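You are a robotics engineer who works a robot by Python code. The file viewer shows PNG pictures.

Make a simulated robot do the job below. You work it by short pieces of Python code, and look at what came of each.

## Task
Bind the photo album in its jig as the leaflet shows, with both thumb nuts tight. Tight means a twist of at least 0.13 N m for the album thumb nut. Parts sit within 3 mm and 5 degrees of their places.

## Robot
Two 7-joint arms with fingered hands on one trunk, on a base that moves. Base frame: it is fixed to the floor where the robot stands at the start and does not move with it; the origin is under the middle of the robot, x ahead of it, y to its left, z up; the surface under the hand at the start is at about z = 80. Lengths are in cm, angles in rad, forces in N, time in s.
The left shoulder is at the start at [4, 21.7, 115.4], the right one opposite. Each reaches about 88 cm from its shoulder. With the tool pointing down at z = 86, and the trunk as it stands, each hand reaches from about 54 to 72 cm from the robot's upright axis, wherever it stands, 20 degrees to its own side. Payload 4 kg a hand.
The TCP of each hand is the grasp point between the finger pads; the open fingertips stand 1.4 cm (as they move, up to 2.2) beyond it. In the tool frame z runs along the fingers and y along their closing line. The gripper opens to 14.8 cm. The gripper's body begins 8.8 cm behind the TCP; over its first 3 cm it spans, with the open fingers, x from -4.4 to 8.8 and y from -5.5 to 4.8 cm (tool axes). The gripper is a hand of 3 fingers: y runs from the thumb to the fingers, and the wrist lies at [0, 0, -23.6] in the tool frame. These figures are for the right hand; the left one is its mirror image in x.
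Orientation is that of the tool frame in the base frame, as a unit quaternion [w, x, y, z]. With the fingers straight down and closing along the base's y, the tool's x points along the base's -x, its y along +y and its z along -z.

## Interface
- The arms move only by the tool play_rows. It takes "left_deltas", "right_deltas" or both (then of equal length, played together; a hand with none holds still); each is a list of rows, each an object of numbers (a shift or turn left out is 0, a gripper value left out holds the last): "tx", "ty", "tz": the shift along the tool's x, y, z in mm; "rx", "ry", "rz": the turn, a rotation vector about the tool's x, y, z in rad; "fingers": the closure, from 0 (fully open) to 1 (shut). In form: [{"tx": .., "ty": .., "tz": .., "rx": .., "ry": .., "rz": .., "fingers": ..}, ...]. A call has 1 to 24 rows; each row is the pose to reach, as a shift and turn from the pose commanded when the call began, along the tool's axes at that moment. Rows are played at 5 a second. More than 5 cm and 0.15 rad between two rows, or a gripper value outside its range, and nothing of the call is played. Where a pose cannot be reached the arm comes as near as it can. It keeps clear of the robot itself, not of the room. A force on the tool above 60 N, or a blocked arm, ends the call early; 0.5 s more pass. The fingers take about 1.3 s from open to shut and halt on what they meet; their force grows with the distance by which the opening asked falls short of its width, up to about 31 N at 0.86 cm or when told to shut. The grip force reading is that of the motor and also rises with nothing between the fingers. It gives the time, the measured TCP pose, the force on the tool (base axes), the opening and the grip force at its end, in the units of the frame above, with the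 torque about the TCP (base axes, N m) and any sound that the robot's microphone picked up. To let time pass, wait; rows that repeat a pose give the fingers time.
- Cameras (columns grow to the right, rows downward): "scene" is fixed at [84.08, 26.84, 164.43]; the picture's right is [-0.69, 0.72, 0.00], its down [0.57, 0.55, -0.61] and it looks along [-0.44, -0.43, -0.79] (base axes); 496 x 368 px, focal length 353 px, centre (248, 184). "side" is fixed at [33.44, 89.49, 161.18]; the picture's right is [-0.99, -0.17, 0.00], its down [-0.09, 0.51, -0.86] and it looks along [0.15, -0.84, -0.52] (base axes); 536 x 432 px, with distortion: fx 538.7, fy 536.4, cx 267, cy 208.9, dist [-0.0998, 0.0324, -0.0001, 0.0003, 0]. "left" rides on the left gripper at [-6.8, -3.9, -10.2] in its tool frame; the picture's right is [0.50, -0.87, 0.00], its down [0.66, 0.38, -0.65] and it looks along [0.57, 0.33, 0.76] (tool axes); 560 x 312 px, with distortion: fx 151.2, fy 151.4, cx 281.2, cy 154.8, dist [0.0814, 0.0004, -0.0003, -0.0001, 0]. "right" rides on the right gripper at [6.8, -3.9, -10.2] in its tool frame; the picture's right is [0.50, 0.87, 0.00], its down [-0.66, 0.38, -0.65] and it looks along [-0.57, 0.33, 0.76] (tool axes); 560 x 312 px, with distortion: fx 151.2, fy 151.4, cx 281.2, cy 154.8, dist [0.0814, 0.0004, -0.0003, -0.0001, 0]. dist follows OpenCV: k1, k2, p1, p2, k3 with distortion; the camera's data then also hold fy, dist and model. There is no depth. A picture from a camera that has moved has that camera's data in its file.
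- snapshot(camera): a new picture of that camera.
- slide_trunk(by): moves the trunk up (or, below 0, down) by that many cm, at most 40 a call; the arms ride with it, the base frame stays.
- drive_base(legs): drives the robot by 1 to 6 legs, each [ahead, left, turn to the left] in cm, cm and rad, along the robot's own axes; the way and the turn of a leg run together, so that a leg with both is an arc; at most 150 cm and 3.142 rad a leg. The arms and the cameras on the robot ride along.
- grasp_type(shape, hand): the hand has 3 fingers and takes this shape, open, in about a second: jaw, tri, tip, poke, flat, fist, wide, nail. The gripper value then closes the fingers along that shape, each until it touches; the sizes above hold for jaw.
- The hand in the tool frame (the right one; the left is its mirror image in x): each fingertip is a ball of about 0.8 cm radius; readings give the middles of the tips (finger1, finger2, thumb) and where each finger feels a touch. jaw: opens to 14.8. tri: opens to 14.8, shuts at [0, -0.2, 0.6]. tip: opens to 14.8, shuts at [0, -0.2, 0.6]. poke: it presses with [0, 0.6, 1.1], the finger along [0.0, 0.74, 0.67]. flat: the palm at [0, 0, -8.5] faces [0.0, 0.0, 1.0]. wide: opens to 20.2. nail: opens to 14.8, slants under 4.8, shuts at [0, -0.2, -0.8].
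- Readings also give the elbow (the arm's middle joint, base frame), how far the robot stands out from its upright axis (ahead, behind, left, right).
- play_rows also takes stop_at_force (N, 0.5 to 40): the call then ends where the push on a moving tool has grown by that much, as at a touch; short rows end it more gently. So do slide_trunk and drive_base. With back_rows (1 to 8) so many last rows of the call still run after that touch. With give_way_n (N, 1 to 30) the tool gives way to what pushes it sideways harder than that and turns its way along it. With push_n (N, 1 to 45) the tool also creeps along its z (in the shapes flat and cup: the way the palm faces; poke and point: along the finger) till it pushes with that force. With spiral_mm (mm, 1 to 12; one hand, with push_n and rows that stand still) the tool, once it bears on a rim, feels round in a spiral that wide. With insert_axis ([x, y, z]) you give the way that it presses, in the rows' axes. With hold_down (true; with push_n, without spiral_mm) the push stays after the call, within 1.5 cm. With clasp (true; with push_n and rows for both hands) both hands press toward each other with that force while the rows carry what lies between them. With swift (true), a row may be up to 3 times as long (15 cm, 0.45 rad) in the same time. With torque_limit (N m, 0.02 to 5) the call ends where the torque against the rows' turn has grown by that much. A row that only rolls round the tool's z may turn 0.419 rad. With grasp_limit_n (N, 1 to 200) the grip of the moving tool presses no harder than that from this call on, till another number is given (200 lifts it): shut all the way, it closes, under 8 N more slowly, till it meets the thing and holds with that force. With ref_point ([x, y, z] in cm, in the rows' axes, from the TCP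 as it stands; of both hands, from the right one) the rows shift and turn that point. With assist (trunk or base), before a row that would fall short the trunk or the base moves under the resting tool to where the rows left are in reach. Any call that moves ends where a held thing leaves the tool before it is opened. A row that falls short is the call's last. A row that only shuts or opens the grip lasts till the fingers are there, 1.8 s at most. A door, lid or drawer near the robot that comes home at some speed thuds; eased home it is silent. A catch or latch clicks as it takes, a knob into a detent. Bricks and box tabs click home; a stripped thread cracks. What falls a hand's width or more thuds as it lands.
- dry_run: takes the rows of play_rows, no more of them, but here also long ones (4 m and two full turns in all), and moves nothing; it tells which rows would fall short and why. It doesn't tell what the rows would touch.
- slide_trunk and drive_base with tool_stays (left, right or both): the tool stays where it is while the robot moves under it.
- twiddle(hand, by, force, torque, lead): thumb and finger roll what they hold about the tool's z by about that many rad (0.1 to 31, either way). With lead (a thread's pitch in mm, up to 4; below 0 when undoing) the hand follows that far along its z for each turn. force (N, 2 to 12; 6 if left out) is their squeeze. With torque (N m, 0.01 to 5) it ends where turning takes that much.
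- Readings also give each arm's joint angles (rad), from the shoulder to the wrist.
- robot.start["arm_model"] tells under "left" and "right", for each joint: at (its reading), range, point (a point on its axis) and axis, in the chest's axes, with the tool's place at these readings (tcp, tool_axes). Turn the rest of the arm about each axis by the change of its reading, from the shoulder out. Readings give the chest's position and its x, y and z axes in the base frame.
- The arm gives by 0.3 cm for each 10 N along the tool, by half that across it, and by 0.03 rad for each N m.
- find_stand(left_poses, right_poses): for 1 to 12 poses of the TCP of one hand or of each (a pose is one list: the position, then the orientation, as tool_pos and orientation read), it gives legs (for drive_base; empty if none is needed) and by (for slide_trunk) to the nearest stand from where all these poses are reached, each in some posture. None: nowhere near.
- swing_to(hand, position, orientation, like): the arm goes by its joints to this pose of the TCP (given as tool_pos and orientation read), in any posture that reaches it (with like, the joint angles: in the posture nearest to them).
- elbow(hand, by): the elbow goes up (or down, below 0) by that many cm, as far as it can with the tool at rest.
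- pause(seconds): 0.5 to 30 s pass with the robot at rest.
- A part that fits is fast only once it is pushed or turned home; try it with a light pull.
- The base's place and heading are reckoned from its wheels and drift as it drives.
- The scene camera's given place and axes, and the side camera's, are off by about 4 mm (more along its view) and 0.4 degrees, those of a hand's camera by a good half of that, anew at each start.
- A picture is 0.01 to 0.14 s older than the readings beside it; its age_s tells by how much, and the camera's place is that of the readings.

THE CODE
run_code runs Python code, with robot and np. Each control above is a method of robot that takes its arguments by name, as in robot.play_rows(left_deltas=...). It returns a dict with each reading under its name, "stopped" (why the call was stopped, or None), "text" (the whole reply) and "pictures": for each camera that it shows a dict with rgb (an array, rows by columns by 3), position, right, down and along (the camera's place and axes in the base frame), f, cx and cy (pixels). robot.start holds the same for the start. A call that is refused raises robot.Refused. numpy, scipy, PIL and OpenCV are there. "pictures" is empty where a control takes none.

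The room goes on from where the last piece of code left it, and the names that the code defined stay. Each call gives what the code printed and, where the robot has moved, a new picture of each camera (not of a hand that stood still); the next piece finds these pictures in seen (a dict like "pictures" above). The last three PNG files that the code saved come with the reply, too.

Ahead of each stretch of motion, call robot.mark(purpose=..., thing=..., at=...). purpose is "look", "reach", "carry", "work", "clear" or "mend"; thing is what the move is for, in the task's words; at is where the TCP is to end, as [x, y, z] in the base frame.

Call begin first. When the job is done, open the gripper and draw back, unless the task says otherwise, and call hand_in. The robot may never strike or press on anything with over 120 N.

Request:
begin()

```text
The code runs in /workdir/runs/start0.
time_s: 0.0
left_tool_pos: [44.64, -7.89, 109.49]
left_orientation: [0.0, 0.0, 1.0, 0.001]
left_ft_force: [0.9, -0.5, 0.5]
left_torque: [0.0, 0.03, -0.02]
left_width: 14.81
left_finger_force: 0.0
left_shape: jaw
left_fingertips: [[-7.1, 4.08, 0.63], [7.14, 4.0, 0.59], [0.01, -8.24, 0.63]]
left_joint angles: [1.984, 0.017, -1.564, 1.431, -1.831, 2.007, -0.808]
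left_elbow: [37.49, 19.36, 130.23]
right_tool_pos: [36.22, -43.22, 111.79]
right_orientation: [0.0, 0.0, 1.0, 0.0]
right_ft_force: [0.4, 0.2, -0.7]
right_torque: [0.01, -0.01, 0.0]
right_width: 14.79
right_finger_force: 0.1
right_shape: jaw
right_fingertips: [[7.13, 4.13, 0.63], [-7.09, 4.14, 0.59], [0.02, -8.23, 0.56]]
right_joint angles: [-0.099, 2.19, 0.218, 1.885, -1.503, 1.763, 1.408]
right_elbow: [8.88, -51.27, 136.83]
trunk travel left (down, up): [-32.5, 18.1]
robot x, y, heading: [0.07, 0.18, -0.002]
stands out: [54.0, 27.6, 27.6, 59.2]
chest position: [0.33, -0.2, 115.37]
chest axes: [[1.0, 0.0, -0.0038], [0.0, 1.0, 0.0022], [0.0038, -0.0022, 1.0]]
at 0 s; pictures: scene, right, left, side
```

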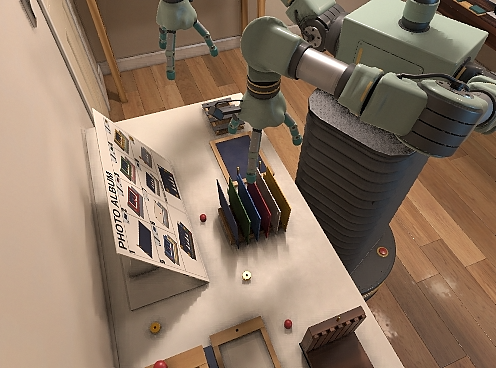

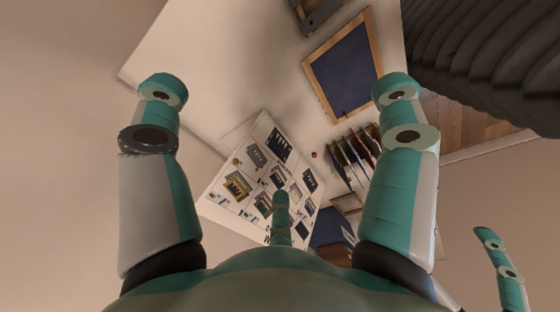

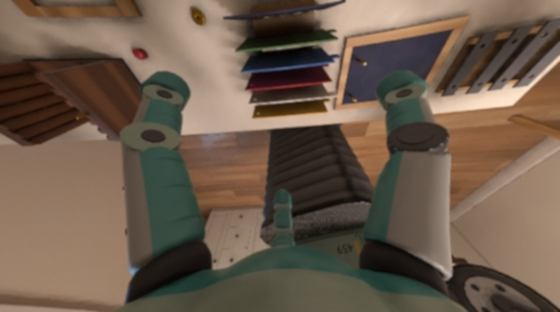

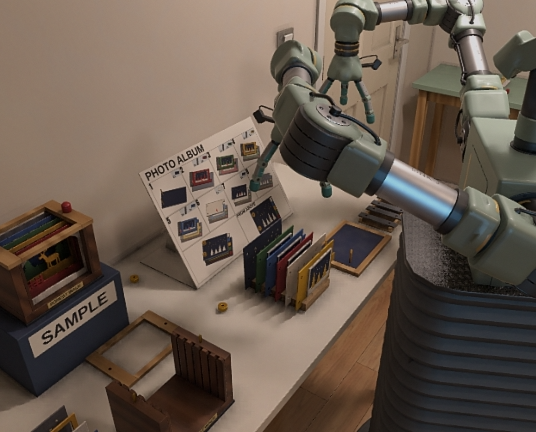

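```python
from PIL import Image
import cv2
print(robot.start.keys())
P=robot.start['pictures']
for k,v in P.items():
    print(k,{kk:(vv if kk!='rgb' else vv.shape) for kk,vv in v.items()})
def crop(p,box,s,name):
    im=Image.fromarray(p['rgb'] if isinstance(p,dict) else p).crop(box)
    im=im.resize((im.width*s,im.height*s),Image.LANCZOS); im.save(name)
crop(P['side'],(130,105,310,295),6,'a.png')
crop(P['scene'],(80,90,310,320),5,'b.png')
crop(P['right'],(180,0,420,260),4,'c.png')
print(robot.start['arm_model'])
```

```text
dict_keys(['stopped', 'text', 'time_s', 'left_tool_pos', 'left_orientation', 'left_ft_force', 'left_torque', 'left_width', 'left_finger_force', 'left_shape', 'left_fingertips', 'left_joint angles', 'left_elbow', 'right_tool_pos', 'right_orientation', 'right_ft_force', 'right_torque', 'right_width', 'right_finger_force', 'right_shape', 'right_fingertips', 'right_joint angles', 'right_elbow', 'trunk travel left (down, up)', 'robot x, y, heading', 'stands out', 'chest position', 'chest axes', 'pictures', 'arm_model'])
scene {'position': array([ 84.08,  26.84, 164.43]), 'right': array([-0.6939,  0.7201,  0.    ]), 'down': array([ 0.5685,  0.5479, -0.6136]), 'along': array([-0.4419, -0.4258, -0.7896]), 'f': 352.9, 'cx': 248.0, 'cy': 184.0, 'age_s': 0.122, 'rgb': (368, 496, 3)}
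right {'position': array([ 29.6 , -47.14, 121.82]), 'right': array([-0.5001,  0.866 ,  0.0029]), 'down': array([0.6568, 0.3772, 0.6529]), 'along': array([ 0.5643,  0.3285, -0.7574]), 'f': 151.2, 'cx': 281.2, 'cy': 154.8, 'fy': 151.4, 'dist': array([ 0.0814,  0.0004, -0.0003, -0.0001,  0.    ]), 'model': 'radial', 'age_s': 0.134, 'rgb': (312, 560, 3)}
left {'position': array([ 51.44, -11.82, 119.56]), 'right': array([-5.004e-01, -8.659e-01, -6.000e-04]), 'down': array([-0.6546,  0.3779,  0.6547]), 'along': array([-0.5666,  0.328 , -0.7558]), 'f': 151.2, 'cx': 281.2, 'cy': 154.8, 'fy': 151.4, 'dist': array([ 0.0814,  0.0004, -0.0003, -0.0001,  0.    ]), 'model': 'radial', 'age_s': 0.123, 'rgb': (312, 560, 3)}
side {'position': array([ 33.44,  89.49, 161.18]), 'right': array([-0.9855, -0.1697,  0.    ]), 'down': array([-0.0877,  0.509 , -0.8563]), 'along': array([ 0.1453, -0.8439, -0.5165]), 'f': 538.7, 'cx': 267.0, 'cy': 208.9, 'fy': 536.4, 'dist': array([-0.0998,  0.0324, -0.0001,  0.0003,  0.    ]), 'model': 'radial', 'age_s': 0.127, 'rgb': (432, 536, 3)}
{'left': {'at': [1.98496, 0.0178, -1.56451, 1.43117, -1.8305, 2.00783, -0.80791], 'range': [[-1.15192, 2.96706], [-0.40143, 2.56563], [-2.56563, 2.56563], [0.03491, 2.51327], [-2.86234, 2.86234], [-2.86234, 2.86234], [-3.00197, 3.00197]], 'point': [[3.57, 14.89, 0.06], [3.57, 21.9, 0.05], [13.58, 22.11, 4.5], [36.98, 19.58, 14.92], [40.95, 11.28, 16.75], [43.61, -7.37, 18.1], [43.65, -7.39, 12.6]], 'axis': [[0.0, -1.0, 0.0022], [-0.4059, 0.002, 0.9139], [-0.9138, -0.0187, -0.4058], [0.406, -0.0082, -0.9138], [-0.1408, 0.9875, -0.0714], [0.595, 0.6277, 0.502], [-0.0066, 0.0034, 1.0]], 'slides': [False, False, False, False, False, False, False], 'tcp': [43.76, -7.45, -5.47], 'tool_axes': [[-1.0, -0.0001, -0.0066], [0.0, 1.0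, -0.0034], [0.0066, -0.0034, -1.0]]}, 'right': {'at': [-0.10001, 2.18986, 0.21799, 1.88565, -1.50343, 1.76226, 1.40866], 'range': [[-1.15192, 2.96706], [-0.40143, 2.56563], [-2.56563, 2.56563], [0.03491, 2.51327], [-2.86234, 2.86234], [-2.86234, 2.86234], [-3.00197, 3.00197]], 'point': [[3.57, -14.39, 0.13], [3.57, -21.41, 0.14], [4.18, -30.32, 6.49], [8.58, -50.73, 21.54], [17.86, -49.64, 22.37], [35.29, -42.62, 20.44], [35.33, -42.64, 14.94]], 'axis': [[0.0, -1.0, 0.0022], [-0.9954, 0.0002, 0.0961], [0.0558, -0.8132, 0.5793], [-0.1389, 0.5682, 0.8111], [0.9228, 0.3714, -0.1022], [0.1431, 0.8533, -0.5014], [0.0067, -0.0026, -1.0]], 'slides': [False, False, False, False, False, False, False], 'tcp': [35.45, -42.68, -3.13], 'tool_axes': [[-1.0, -0.0001, -0.0067], [-0.0001, 1.0, -0.0026], [0.0067, -0.0026, -1.0]]}}
at 0 s; pictures: a.png, b.png, c.png
```

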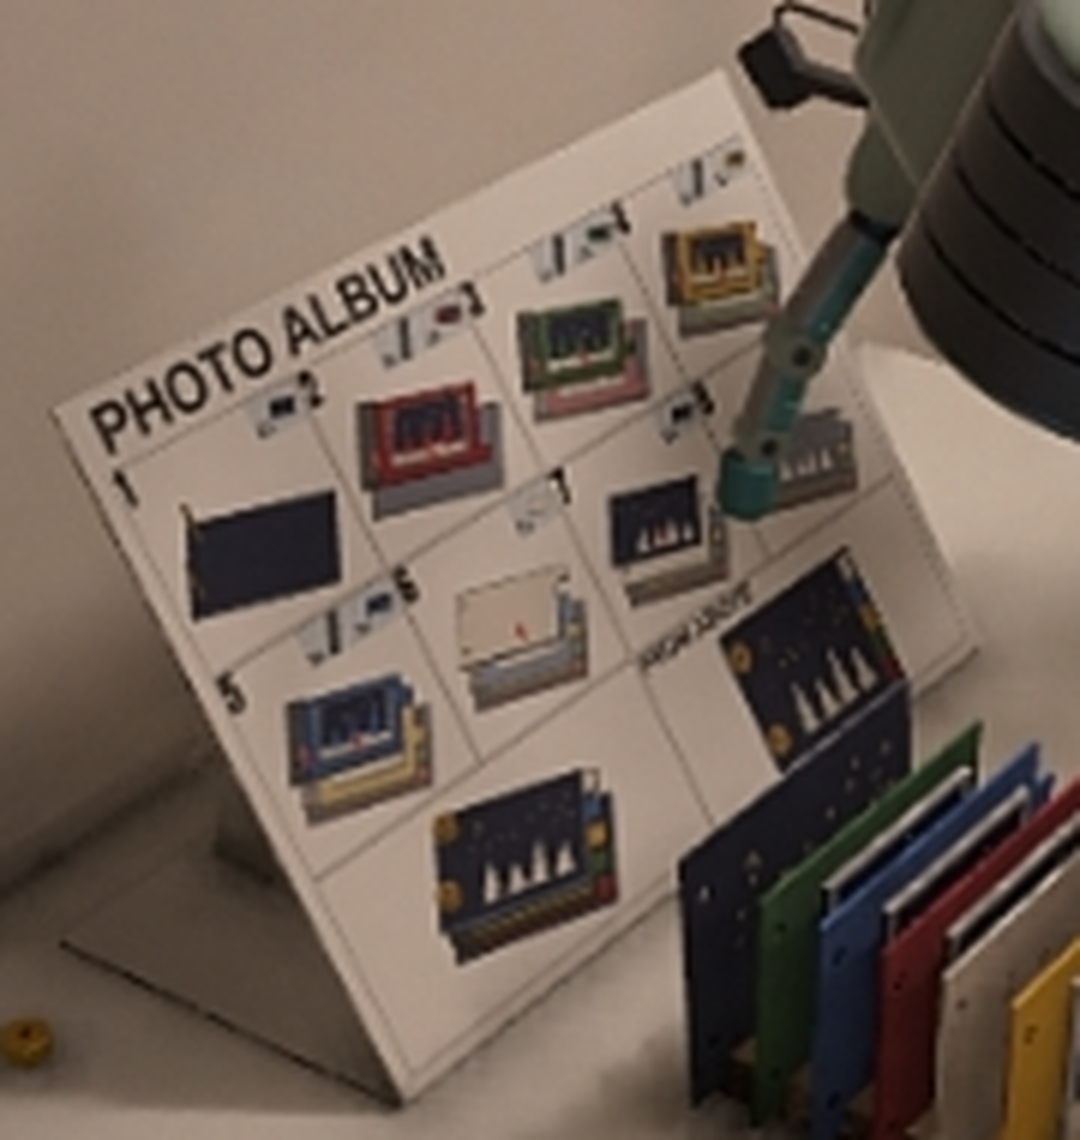

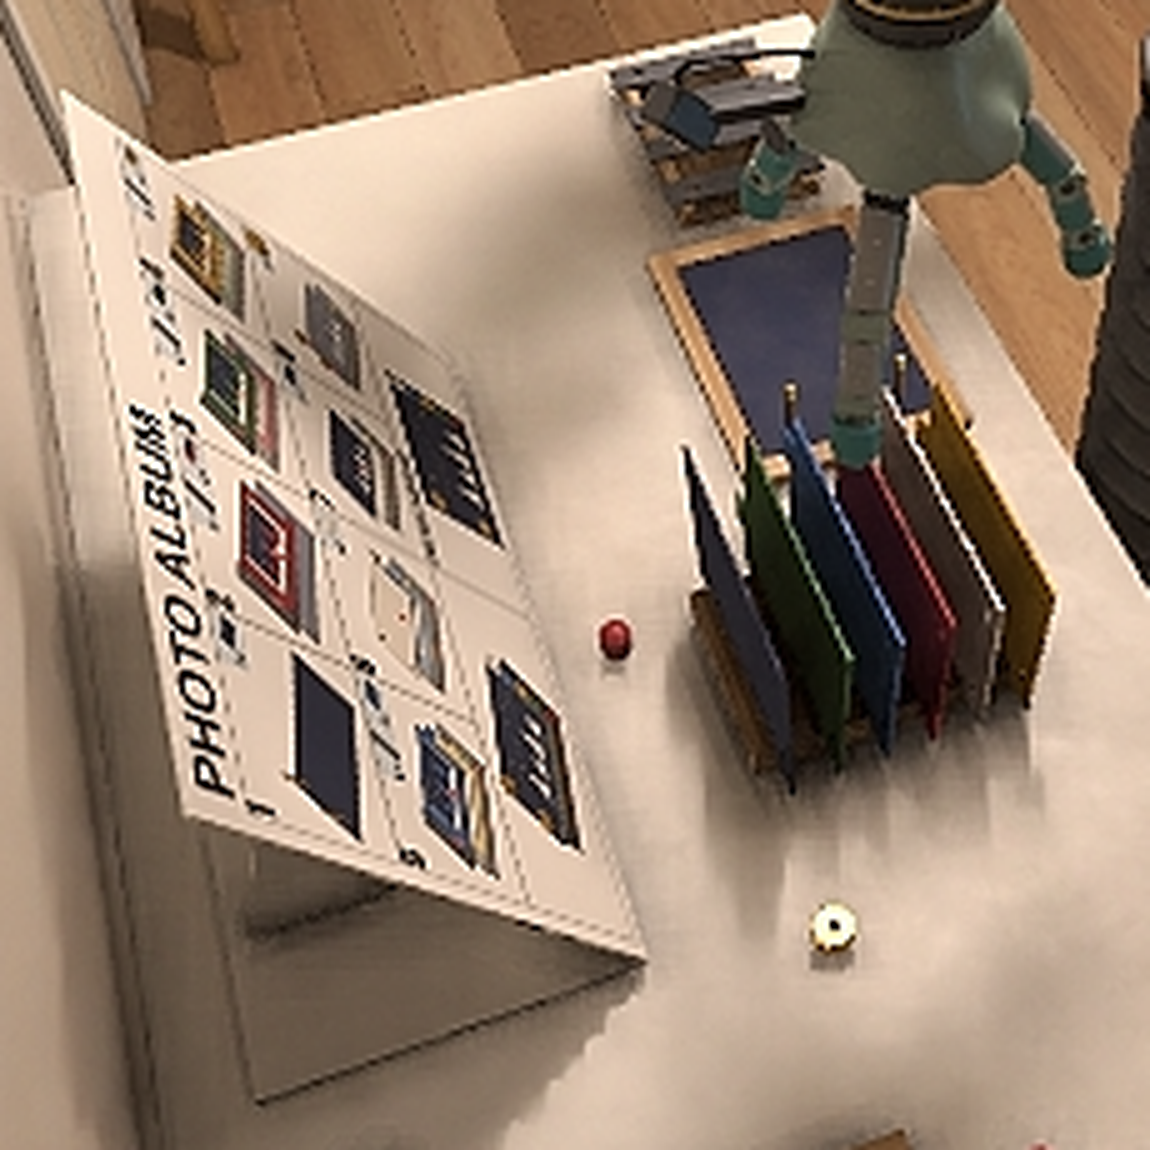

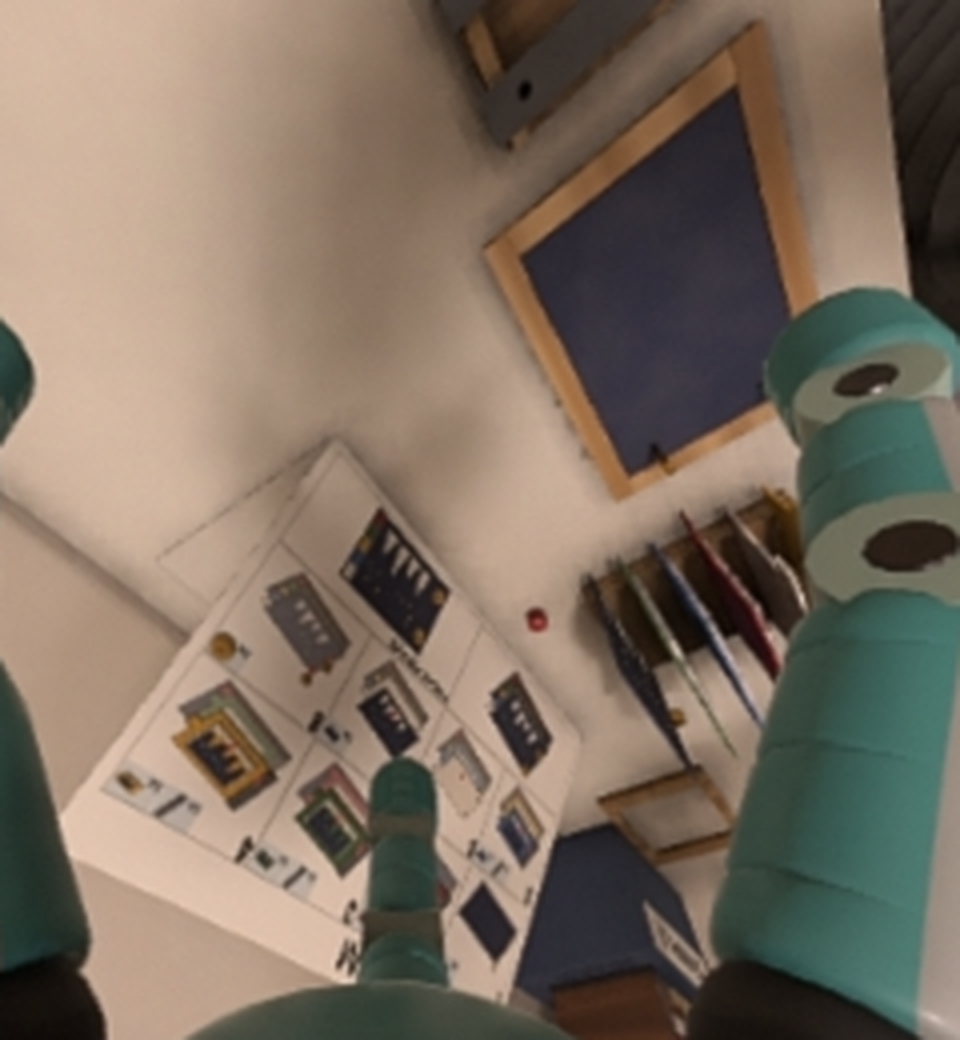

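```python
def snap(cam,n=1):
    ps=[robot.snapshot(camera=cam)['pictures'][cam] for _ in range(n)]
    p=dict(ps[-1]); p['rgb']=np.clip(np.mean([q['rgb'].astype(float) for q in ps],0)+.5,0,255).astype(np.uint8)
    return p
S0={c:snap(c,6) for c in ['scene','side','left','right']}
crop(S0['left'],(200,0,560,150),4,'a.png')
crop(S0['left'],(0,0,280,160),4,'b.png')
crop(S0['side'],(230,180,410,320),7,'c.png')
```

```text
at 0 s; pictures: a.png, b.png, c.png
```

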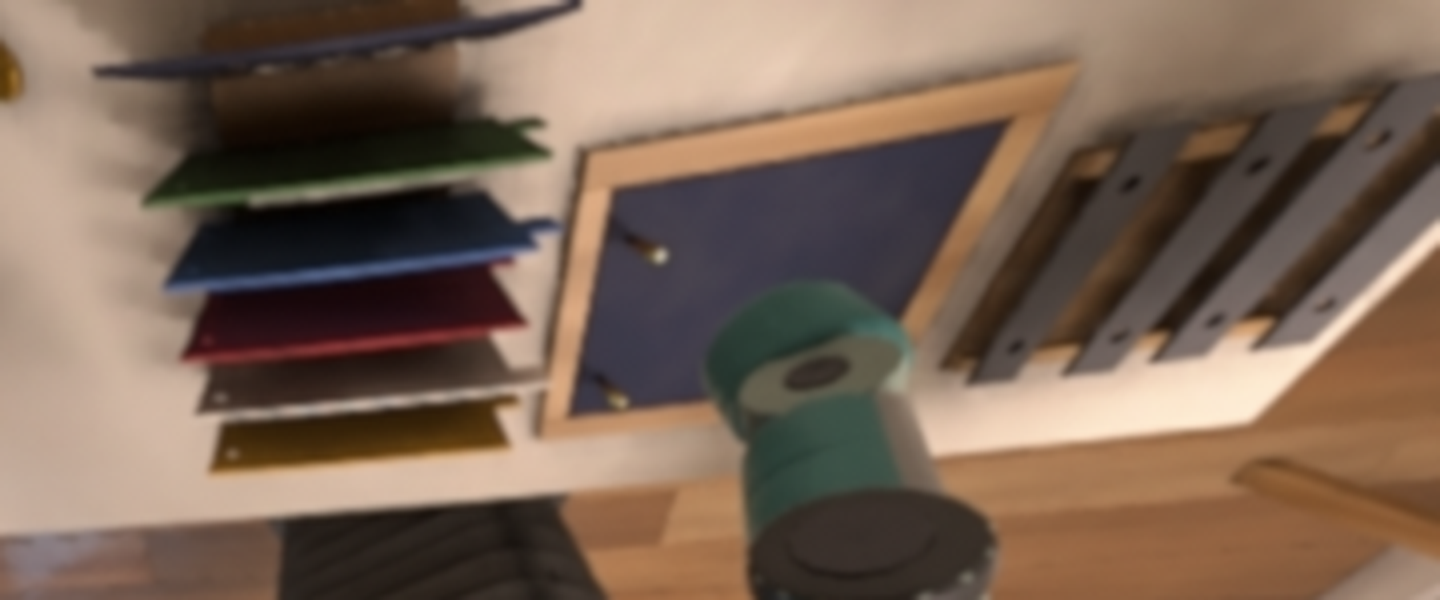

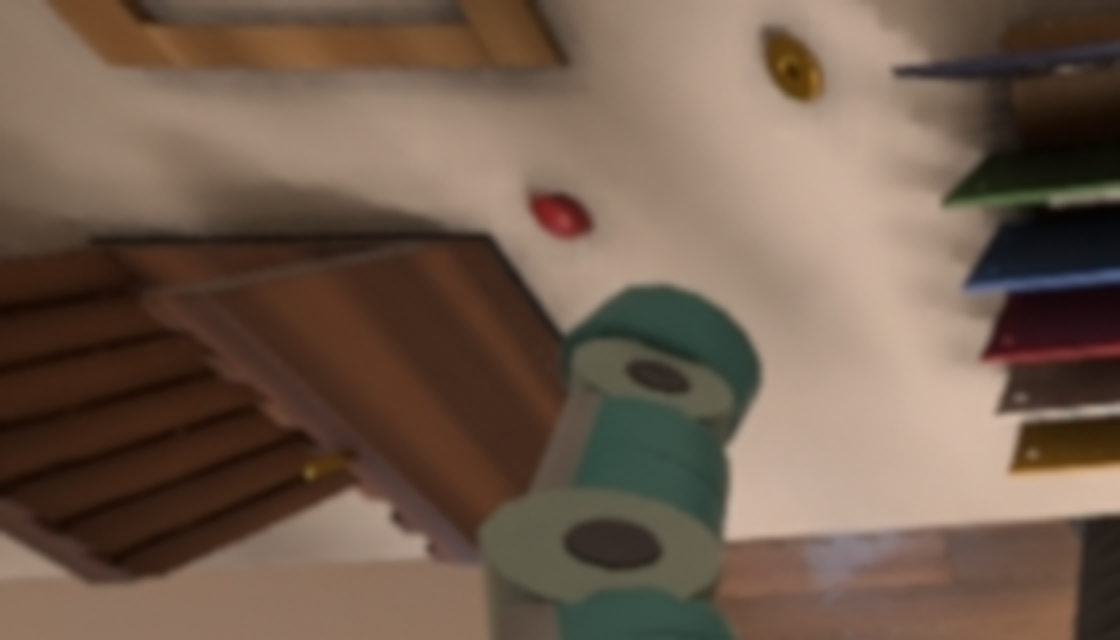

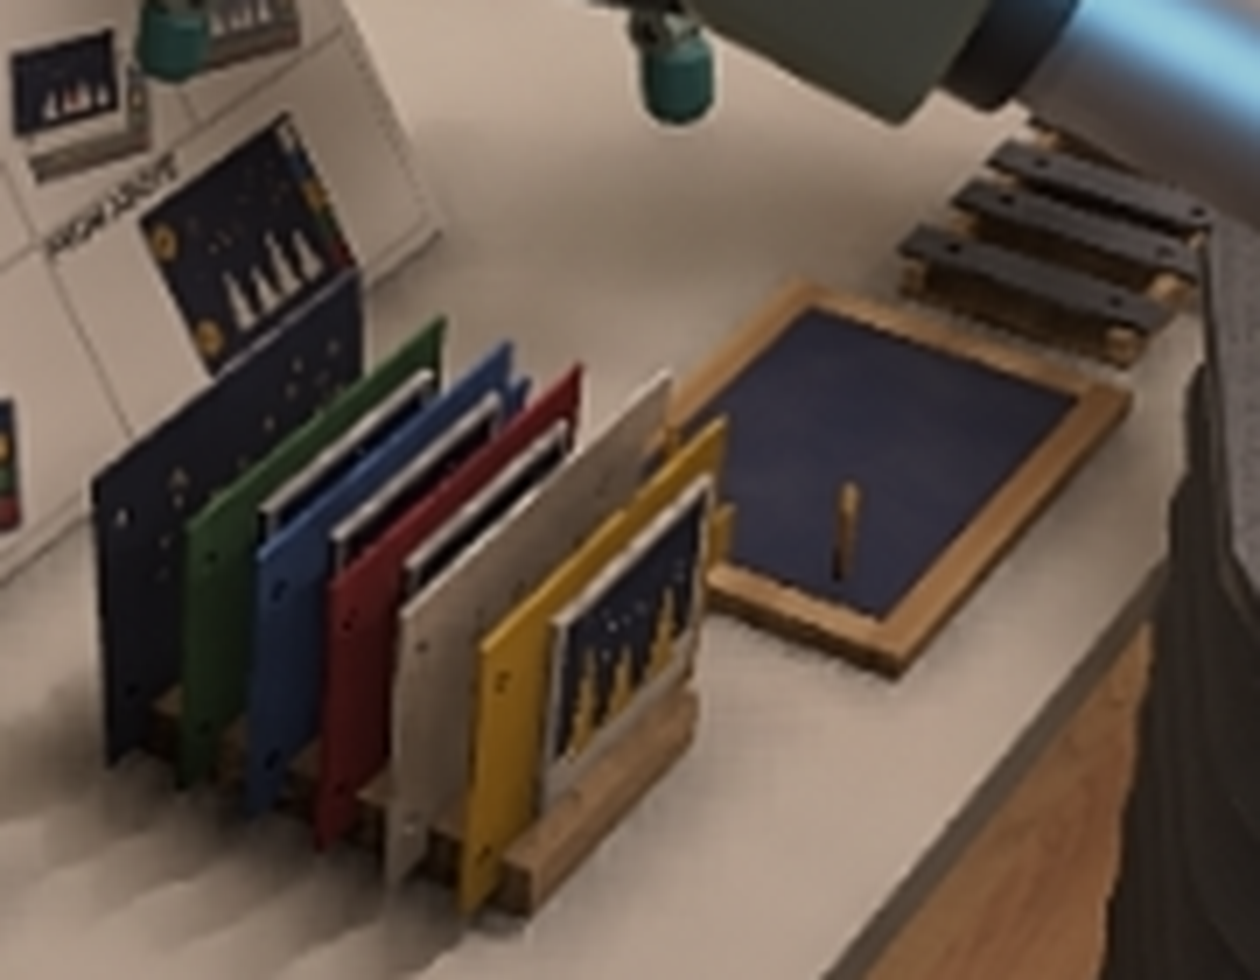

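```python
from scipy.spatial.transform import Rotation as Rot
from scipy.optimize import least_squares
def camR(p):
    M=np.array([p['right'],p['down'],p['along']],float)
    u,s,vt=np.linalg.svd(M); return u@vt
def Kd(p):
    K=np.array([[p['f'],0,p['cx']],[0,p.get('fy',p['f']),p['cy']],[0,0,1.]])
    return K,np.array(p.get('dist',np.zeros(5)),float)
def proj(p,X):
    X=np.asarray(X,float); sh=X.shape[:-1]
    c=(X.reshape(-1,3)-p['position'])@camR(p).T
    K,d=Kd(p); z=np.where(c[:,2]>1e-3,c[:,2],np.nan)
    x=c[:,0]/z; y=c[:,1]/z; r2=x*x+y*y
    k=1+d[0]*r2+d[1]*r2**2+d[4]*r2**3
    xd=x*k+2*d[2]*x*y+d[3]*(r2+2*x*x); yd=y*k+d[2]*(r2+2*y*y)+2*d[3]*x*y
    return np.stack([K[0,0]*xd+K[0,2],K[1,1]*yd+K[1,2]],-1).reshape(sh+(2,))
def ray(p,uv):
    K,d=Kd(p)
    xd=(uv[0]-K[0,2])/K[0,0]; yd=(uv[1]-K[1,2])/K[1,1]
    def F(q):
        x,y=q; r2=x*x+y*y; k=1+d[0]*r2+d[1]*r2**2+d[4]*r2**3
        return [x*k+2*d[2]*x*y+d[3]*(r2+2*x*x)-xd, y*k+d[2]*(r2+2*y*y)+2*d[3]*x*y-yd]
    x,y=least_squares(F,[xd,yd]).x
    v=camR(p).T@np.array([x,y,1.]); return v/np.linalg.norm(v)
def onz(p,uv,z):
    v=ray(p,uv); return p['position']+v*(z-p['position'][2])/v[2]
def tri(obs):
    A=np.zeros((3,3)); b=np.zeros(3)
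    for p,uv in obs:
        v=ray(p,uv); M=np.eye(3)-np.outer(v,v); A+=M; b+=M@p['position']
    X=np.linalg.solve(A,b)
    return X,[np.round(proj(p,X)-uv,1) for p,uv in obs]
def rect(p,O,U,V,w,h,s,interp=cv2.INTER_CUBIC):
    # picture of plane: pixel (i,j)-> O+U*i/s+V*j/s
    ii,jj=np.meshgrid(np.arange(int(w*s)),np.arange(int(h*s)))
    X=np.asarray(O)+ii[...,None]/s*np.asarray(U)+jj[...,None]/s*np.asarray(V)
    uv=np.nan_to_num(proj(p,X),nan=-10).astype(np.float32)
    return cv2.remap(p['rgb'],uv[...,0],uv[...,1],interp)
def top(p,x0,x1,y0,y1,z,s,grid=5):
    im=rect(p,[x1,y1,z],[0,-1,0],[-1,0,0],y1-y0,x1-x0,s).copy()
    if grid:
        for x in np.arange(np.ceil(x0/grid)*grid,x1,grid):
            j=int((x1-x)*s); im[j,::4]=(0,255,255); cv2.putText(im,'%g'%x,(2,j-2),0,.45,(0,255,0),1)
        for y in np.arange(np.ceil(y0/grid)*grid,y1,grid):
            i=min(int((y1-y)*s),im.shape[1]-1); im[::4,i]=(0,255,255); cv2.putText(im,'%g'%y,(i+2,12),0,.45,(0,255,0),1)
    return im
def sv(im,n): Image.fromarray(im).save(n)
# leaflet corners
c_side=[(130+52/6,105+408/6),(130+722/6,105+68/6),(130+975/6,105+652/6),(130+405/6,105+1102/6)]
c_scene=[(80+185/5,90+815/5),(80+63/5,90+90/5),(80+452/5,90+352/5),(80+645/5,90+962/5)]
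for a,b in zip(c_side,c_scene): print(tri([(S0['side'],np.array(a)-.5),(S0['scene'],np.array(b)-.5)]))
def warp(p,c,W=1100,H=900):
    M=cv2.getPerspectiveTransform(np.float32(c)-.5,np.float32([[0,0],[W,0],[W,H],[0,H]]))
    return cv2.warpPerspective(p['rgb'],M,(W,H),flags=cv2.INTER_CUBIC)
sv(warp(S0['side'],c_side),'a.png'); sv(warp(S0['scene'],c_scene),'b.png')
sv(np.vstack([top(S0[c],25,75,-55,35,80,11) for c in ['scene','side']]),'c.png')
```

```text
(array([ 79.57190509, -10.34888989, 106.71830858]), [array([ 0.6, -0.4]), array([-0.2,  0.9])])
(array([ 61.74005445, -48.19508828, 106.93476488]), [array([ 0.8, -1.1]), array([-0. ,  1.5])])
(array([ 48.23051799, -41.92687679,  80.83449107]), [array([ 1.9, -2.1]), array([-0.2,  2.6])])
(array([66.08894363, -4.08497829, 80.54047447]), [array([ 0.2, -0.2]), array([-0. ,  0.3])])
Traceback (most recent call last):
  File "code3", line 57, in <module>
    sv(np.vstack([top(S0[c],25,75,-55,35,80,11) for c in ['scene','side']]),'c.png')
                  ~~~^^^^^^^^^^^^^^^^^^^^^^^^^^
  File "code3", line 44, in top
    j=int((x1-x)*s); im[j,::4]=(0,255,255); cv2.putText(im,'%g'%x,(2,j-2),0,.45,(0,255,0),1)
                     ~~^^^^^^^
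IndexError: index 550 is out of bounds for axis 0 with size 550
at 0 s; pictures: a.png, b.png
```

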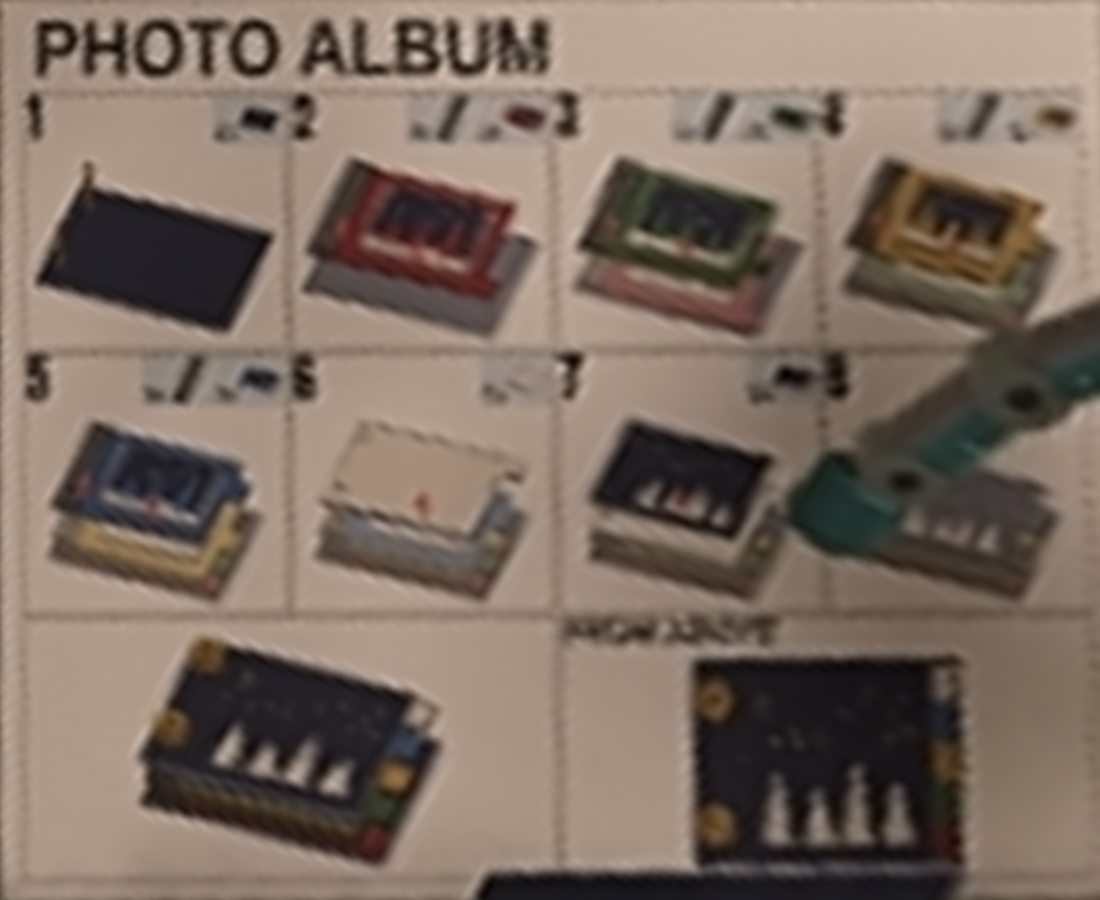

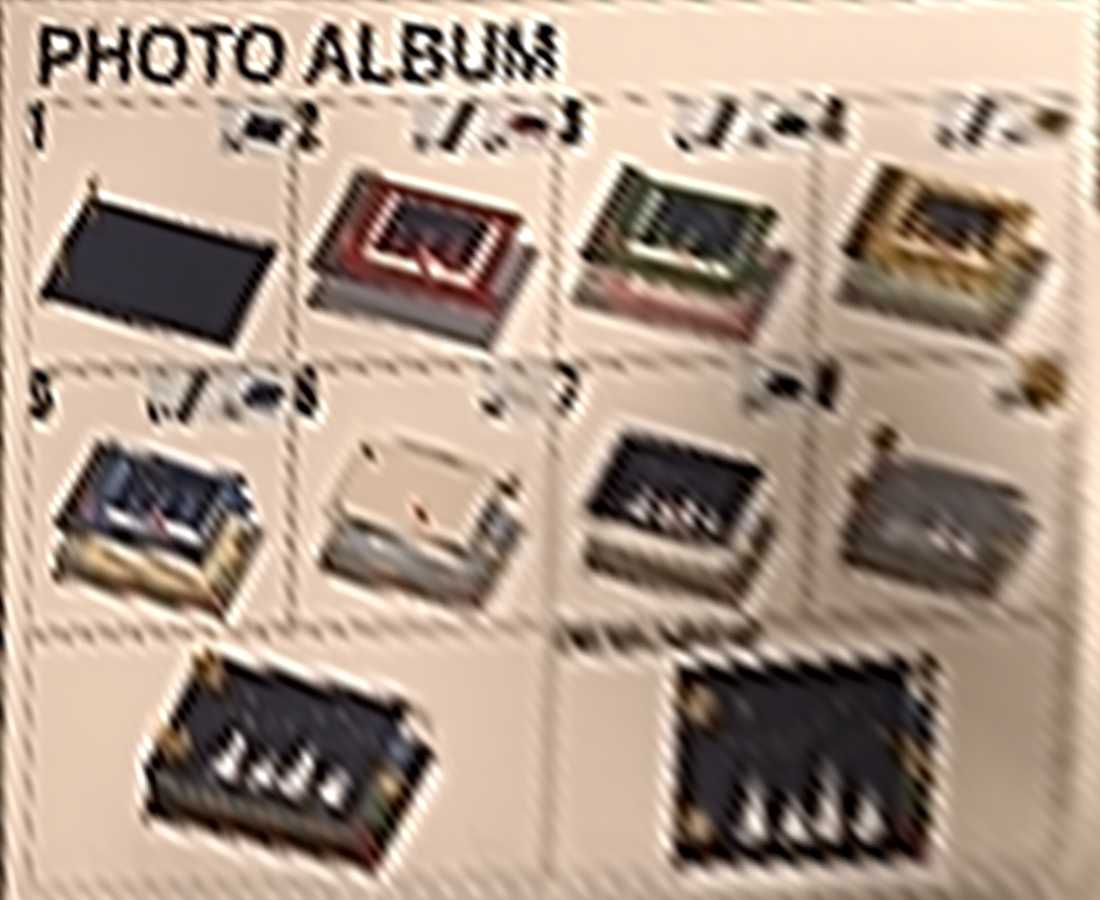

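```python
def top(p,x0,x1,y0,y1,z,s,grid=5):
    im=rect(p,[x1,y1,z],[0,-1,0],[-1,0,0],y1-y0,x1-x0,s).copy()
    if grid:
        for x in np.arange(np.ceil(x0/grid)*grid,x1,grid):
            j=min(int(round((x1-x)*s)),im.shape[0]-1); im[j,::4]=(0,255,255); cv2.putText(im,'%g'%x,(2,j-2),0,.45,(0,255,0),1)
        for y in np.arange(np.ceil(y0/grid)*grid,y1,grid):
            i=min(int(round((y1-y)*s)),im.shape[1]-1); im[::4,i]=(0,255,255); cv2.putText(im,'%g'%y,(i+2,12),0,.45,(0,255,0),1)
    return im
sv(np.vstack([top(S0[c],20,80,-62,40,80,10) for c in ['scene','side']]),'a.png')
sv(np.vstack([top(S0[c],20,60,-60,15,81,16) for c in ['left','right']]),'b.png')
```

```text
at 0 s; pictures: a.png, b.png
```

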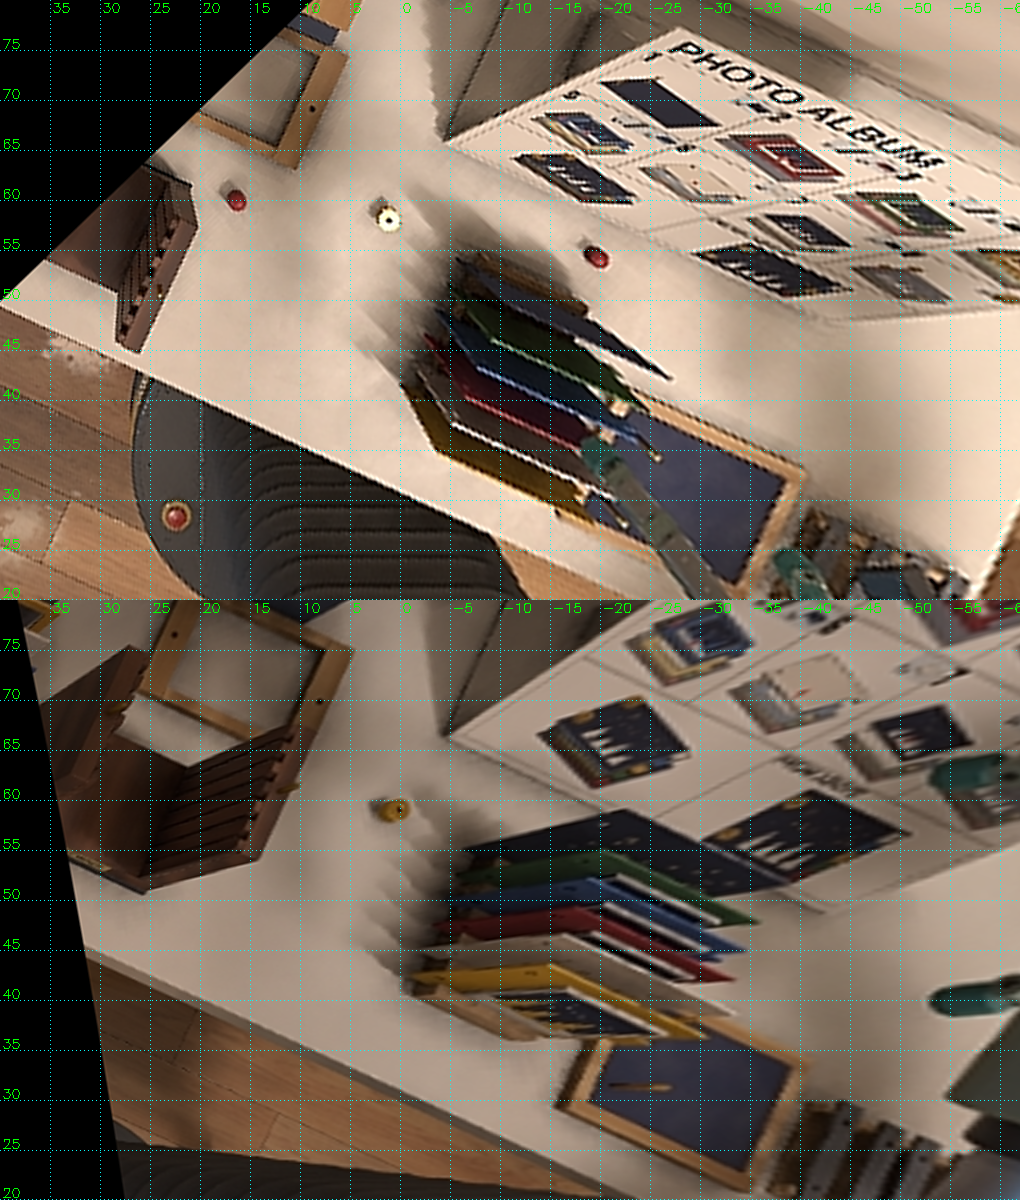

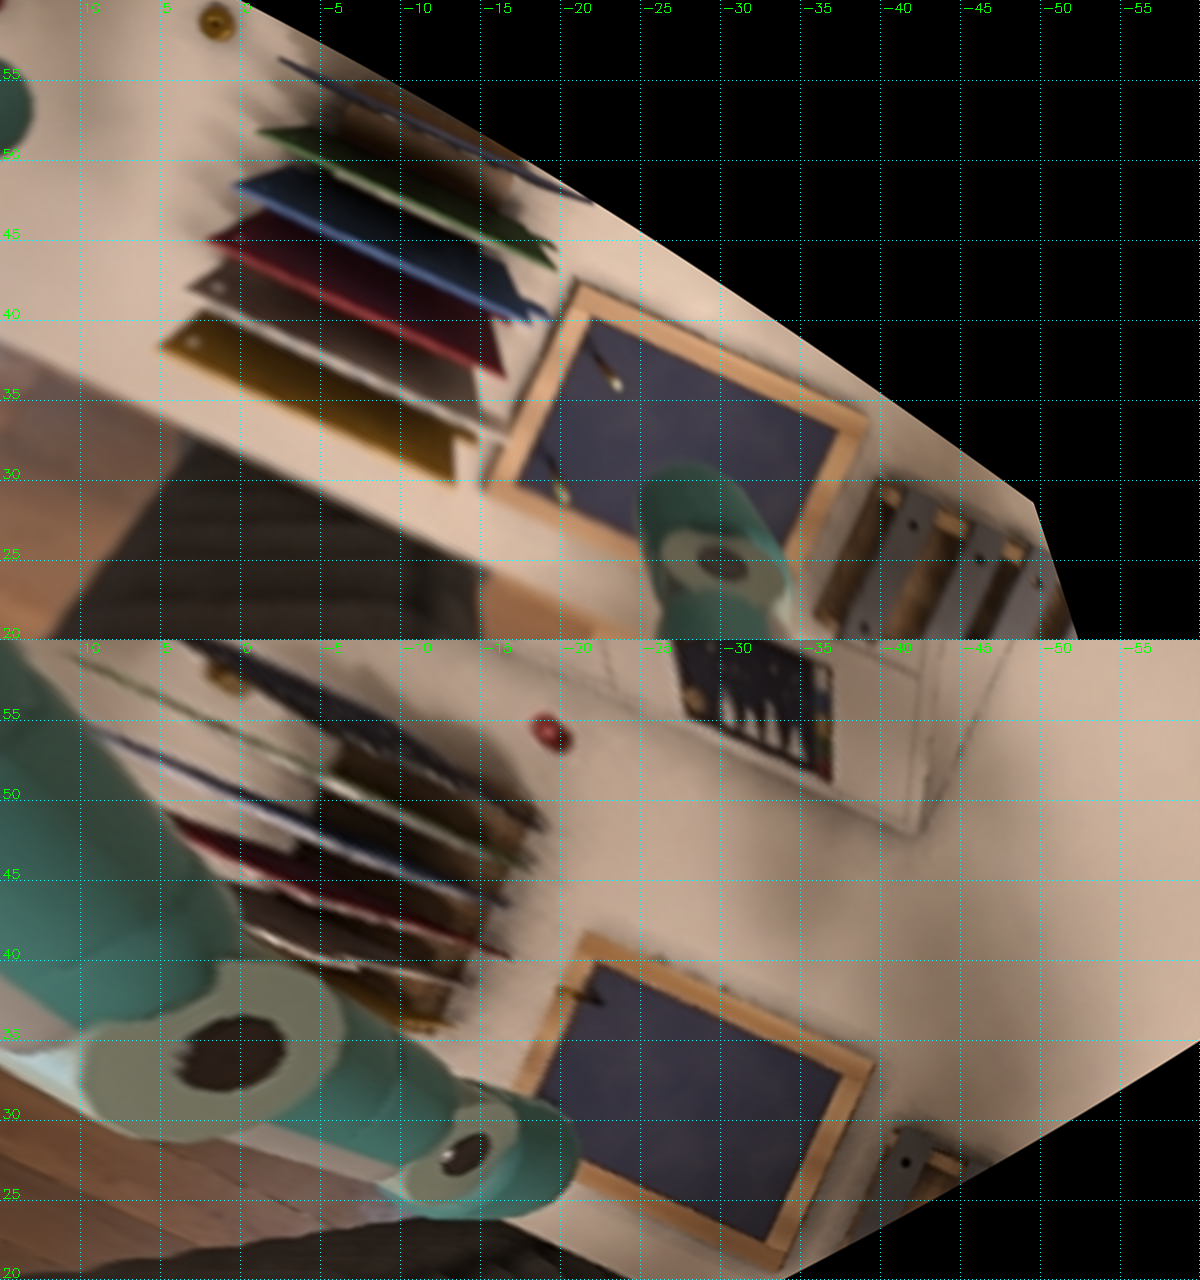

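```python
def zoom(p,box,s,step=10,gain=1.0,marks=None):
    x0,y0,x1,y1=box
    rgb=p['rgb'] if isinstance(p,dict) else p
    M=np.array([[1/s,0,x0],[0,1/s,y0]])
    im=cv2.warpAffine(rgb,M,(int((x1-x0)*s),int((y1-y0)*s)),flags=cv2.INTER_CUBIC|cv2.WARP_INVERSE_MAP)
    if gain!=1: im=(255*(im/255.)**(1/gain)).astype(np.uint8)
    im=np.ascontiguousarray(im)
    if step:
        for x in range(int(np.ceil(x0/step)*step),x1,step):
            i=int((x-x0)*s); cv2.line(im,(i,0),(i,8),(0,255,0),1); cv2.putText(im,str(x),(i+2,20),0,.4,(0,255,0),1)
        for y in range(int(np.ceil(y0/step)*step),y1,step):
            j=int((y-y0)*s); cv2.line(im,(0,j),(8,j),(0,255,0),1); cv2.putText(im,str(y),(10,j+4),0,.4,(0,255,0),1)
    if marks is not None:
        for m in np.asarray(marks).reshape(-1,2):
            if np.isfinite(m).all(): cv2.drawMarker(im,(int(round((m[0]-x0)*s)),int(round((m[1]-y0)*s))),(0,255,255),cv2.MARKER_CROSS,9,1)
    return im
sv(zoom(S0['scene'],(195,90,305,255),8,gain=1.3),'a.png')
sv(zoom(S0['side'],(235,190,410,320),8,gain=1.5),'b.png')
sv(zoom(S0['right'],(280,0,400,200),7,gain=1.3),'c.png')
```

```text
at 0 s; pictures: a.png, b.png, c.png
```

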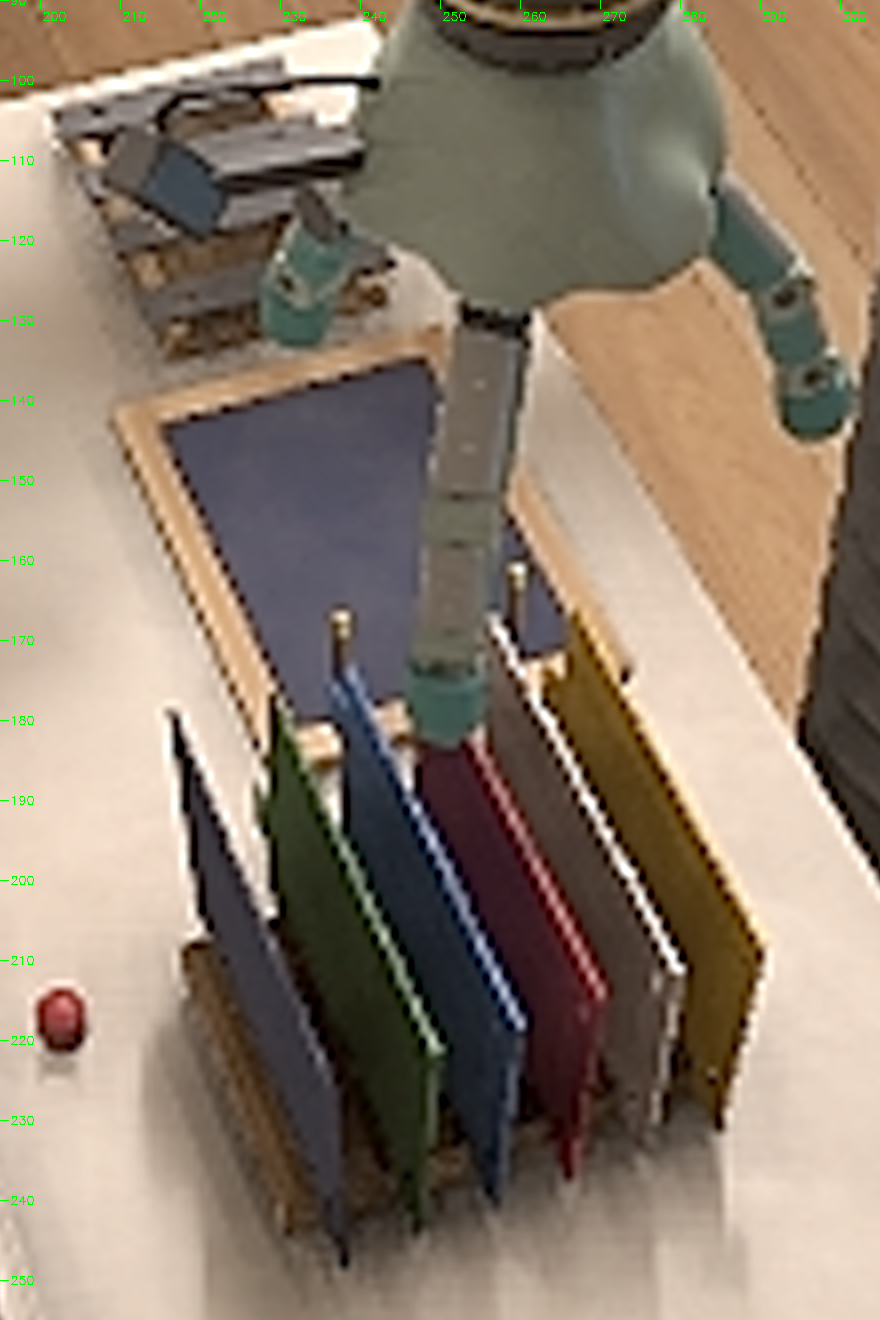

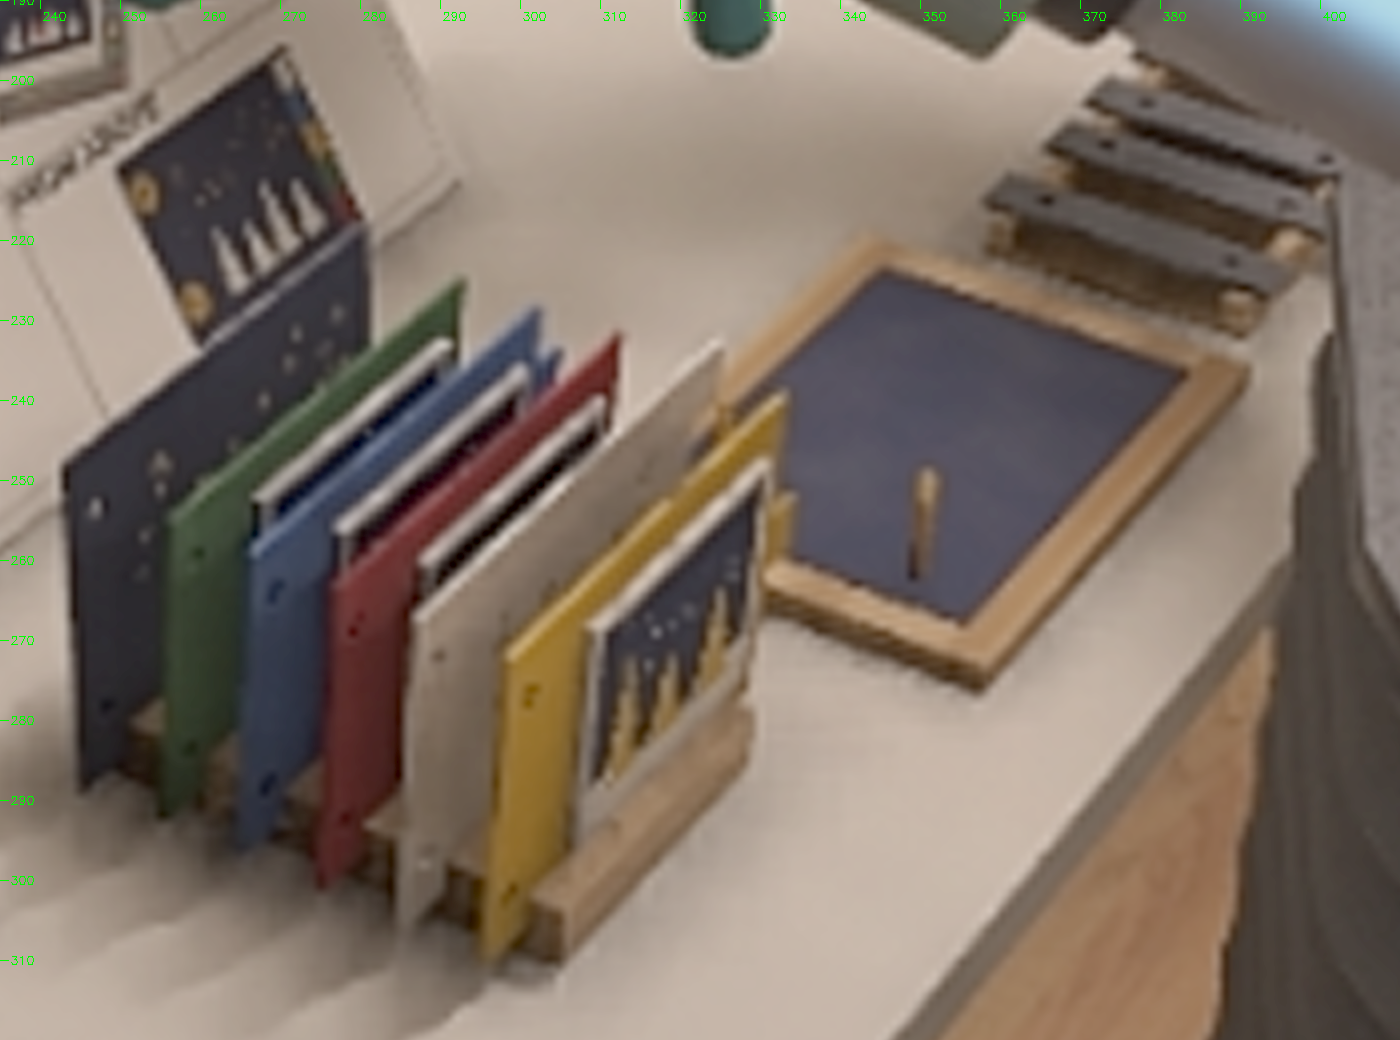

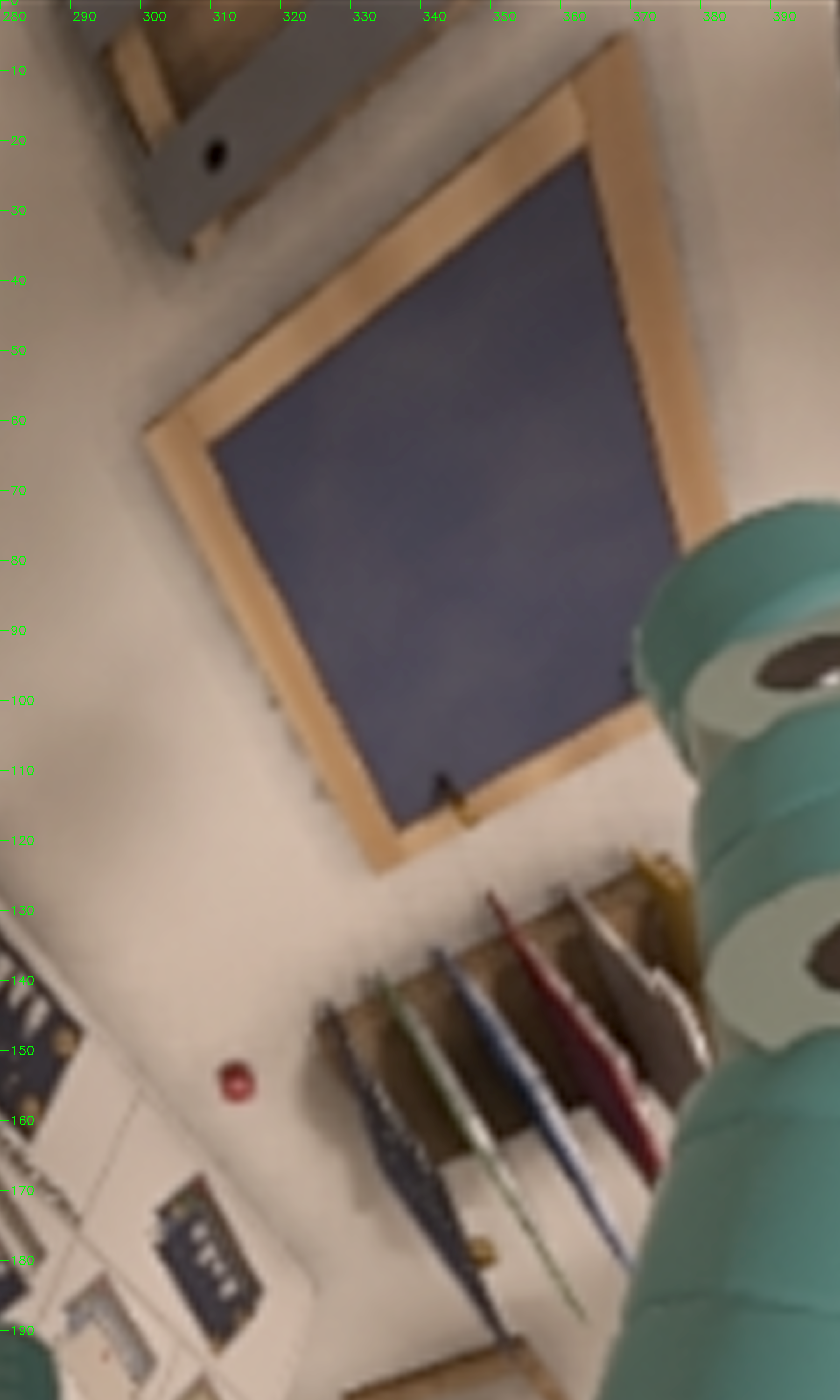

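```python
sv(zoom(S0['left'],(190,0,380,130),7,gain=1.3),'a.png')
sv(zoom(S0['left'],(380,0,560,130),7,gain=1.3),'b.png')
sv(np.hstack([zoom(S0['side'],(115,260,245,330),6,gain=1.3),zoom(S0['scene'],(140,270,260,340),6,gain=1.0)]),'c.png')
```

```text
at 0 s; pictures: a.png, b.png, c.png
```

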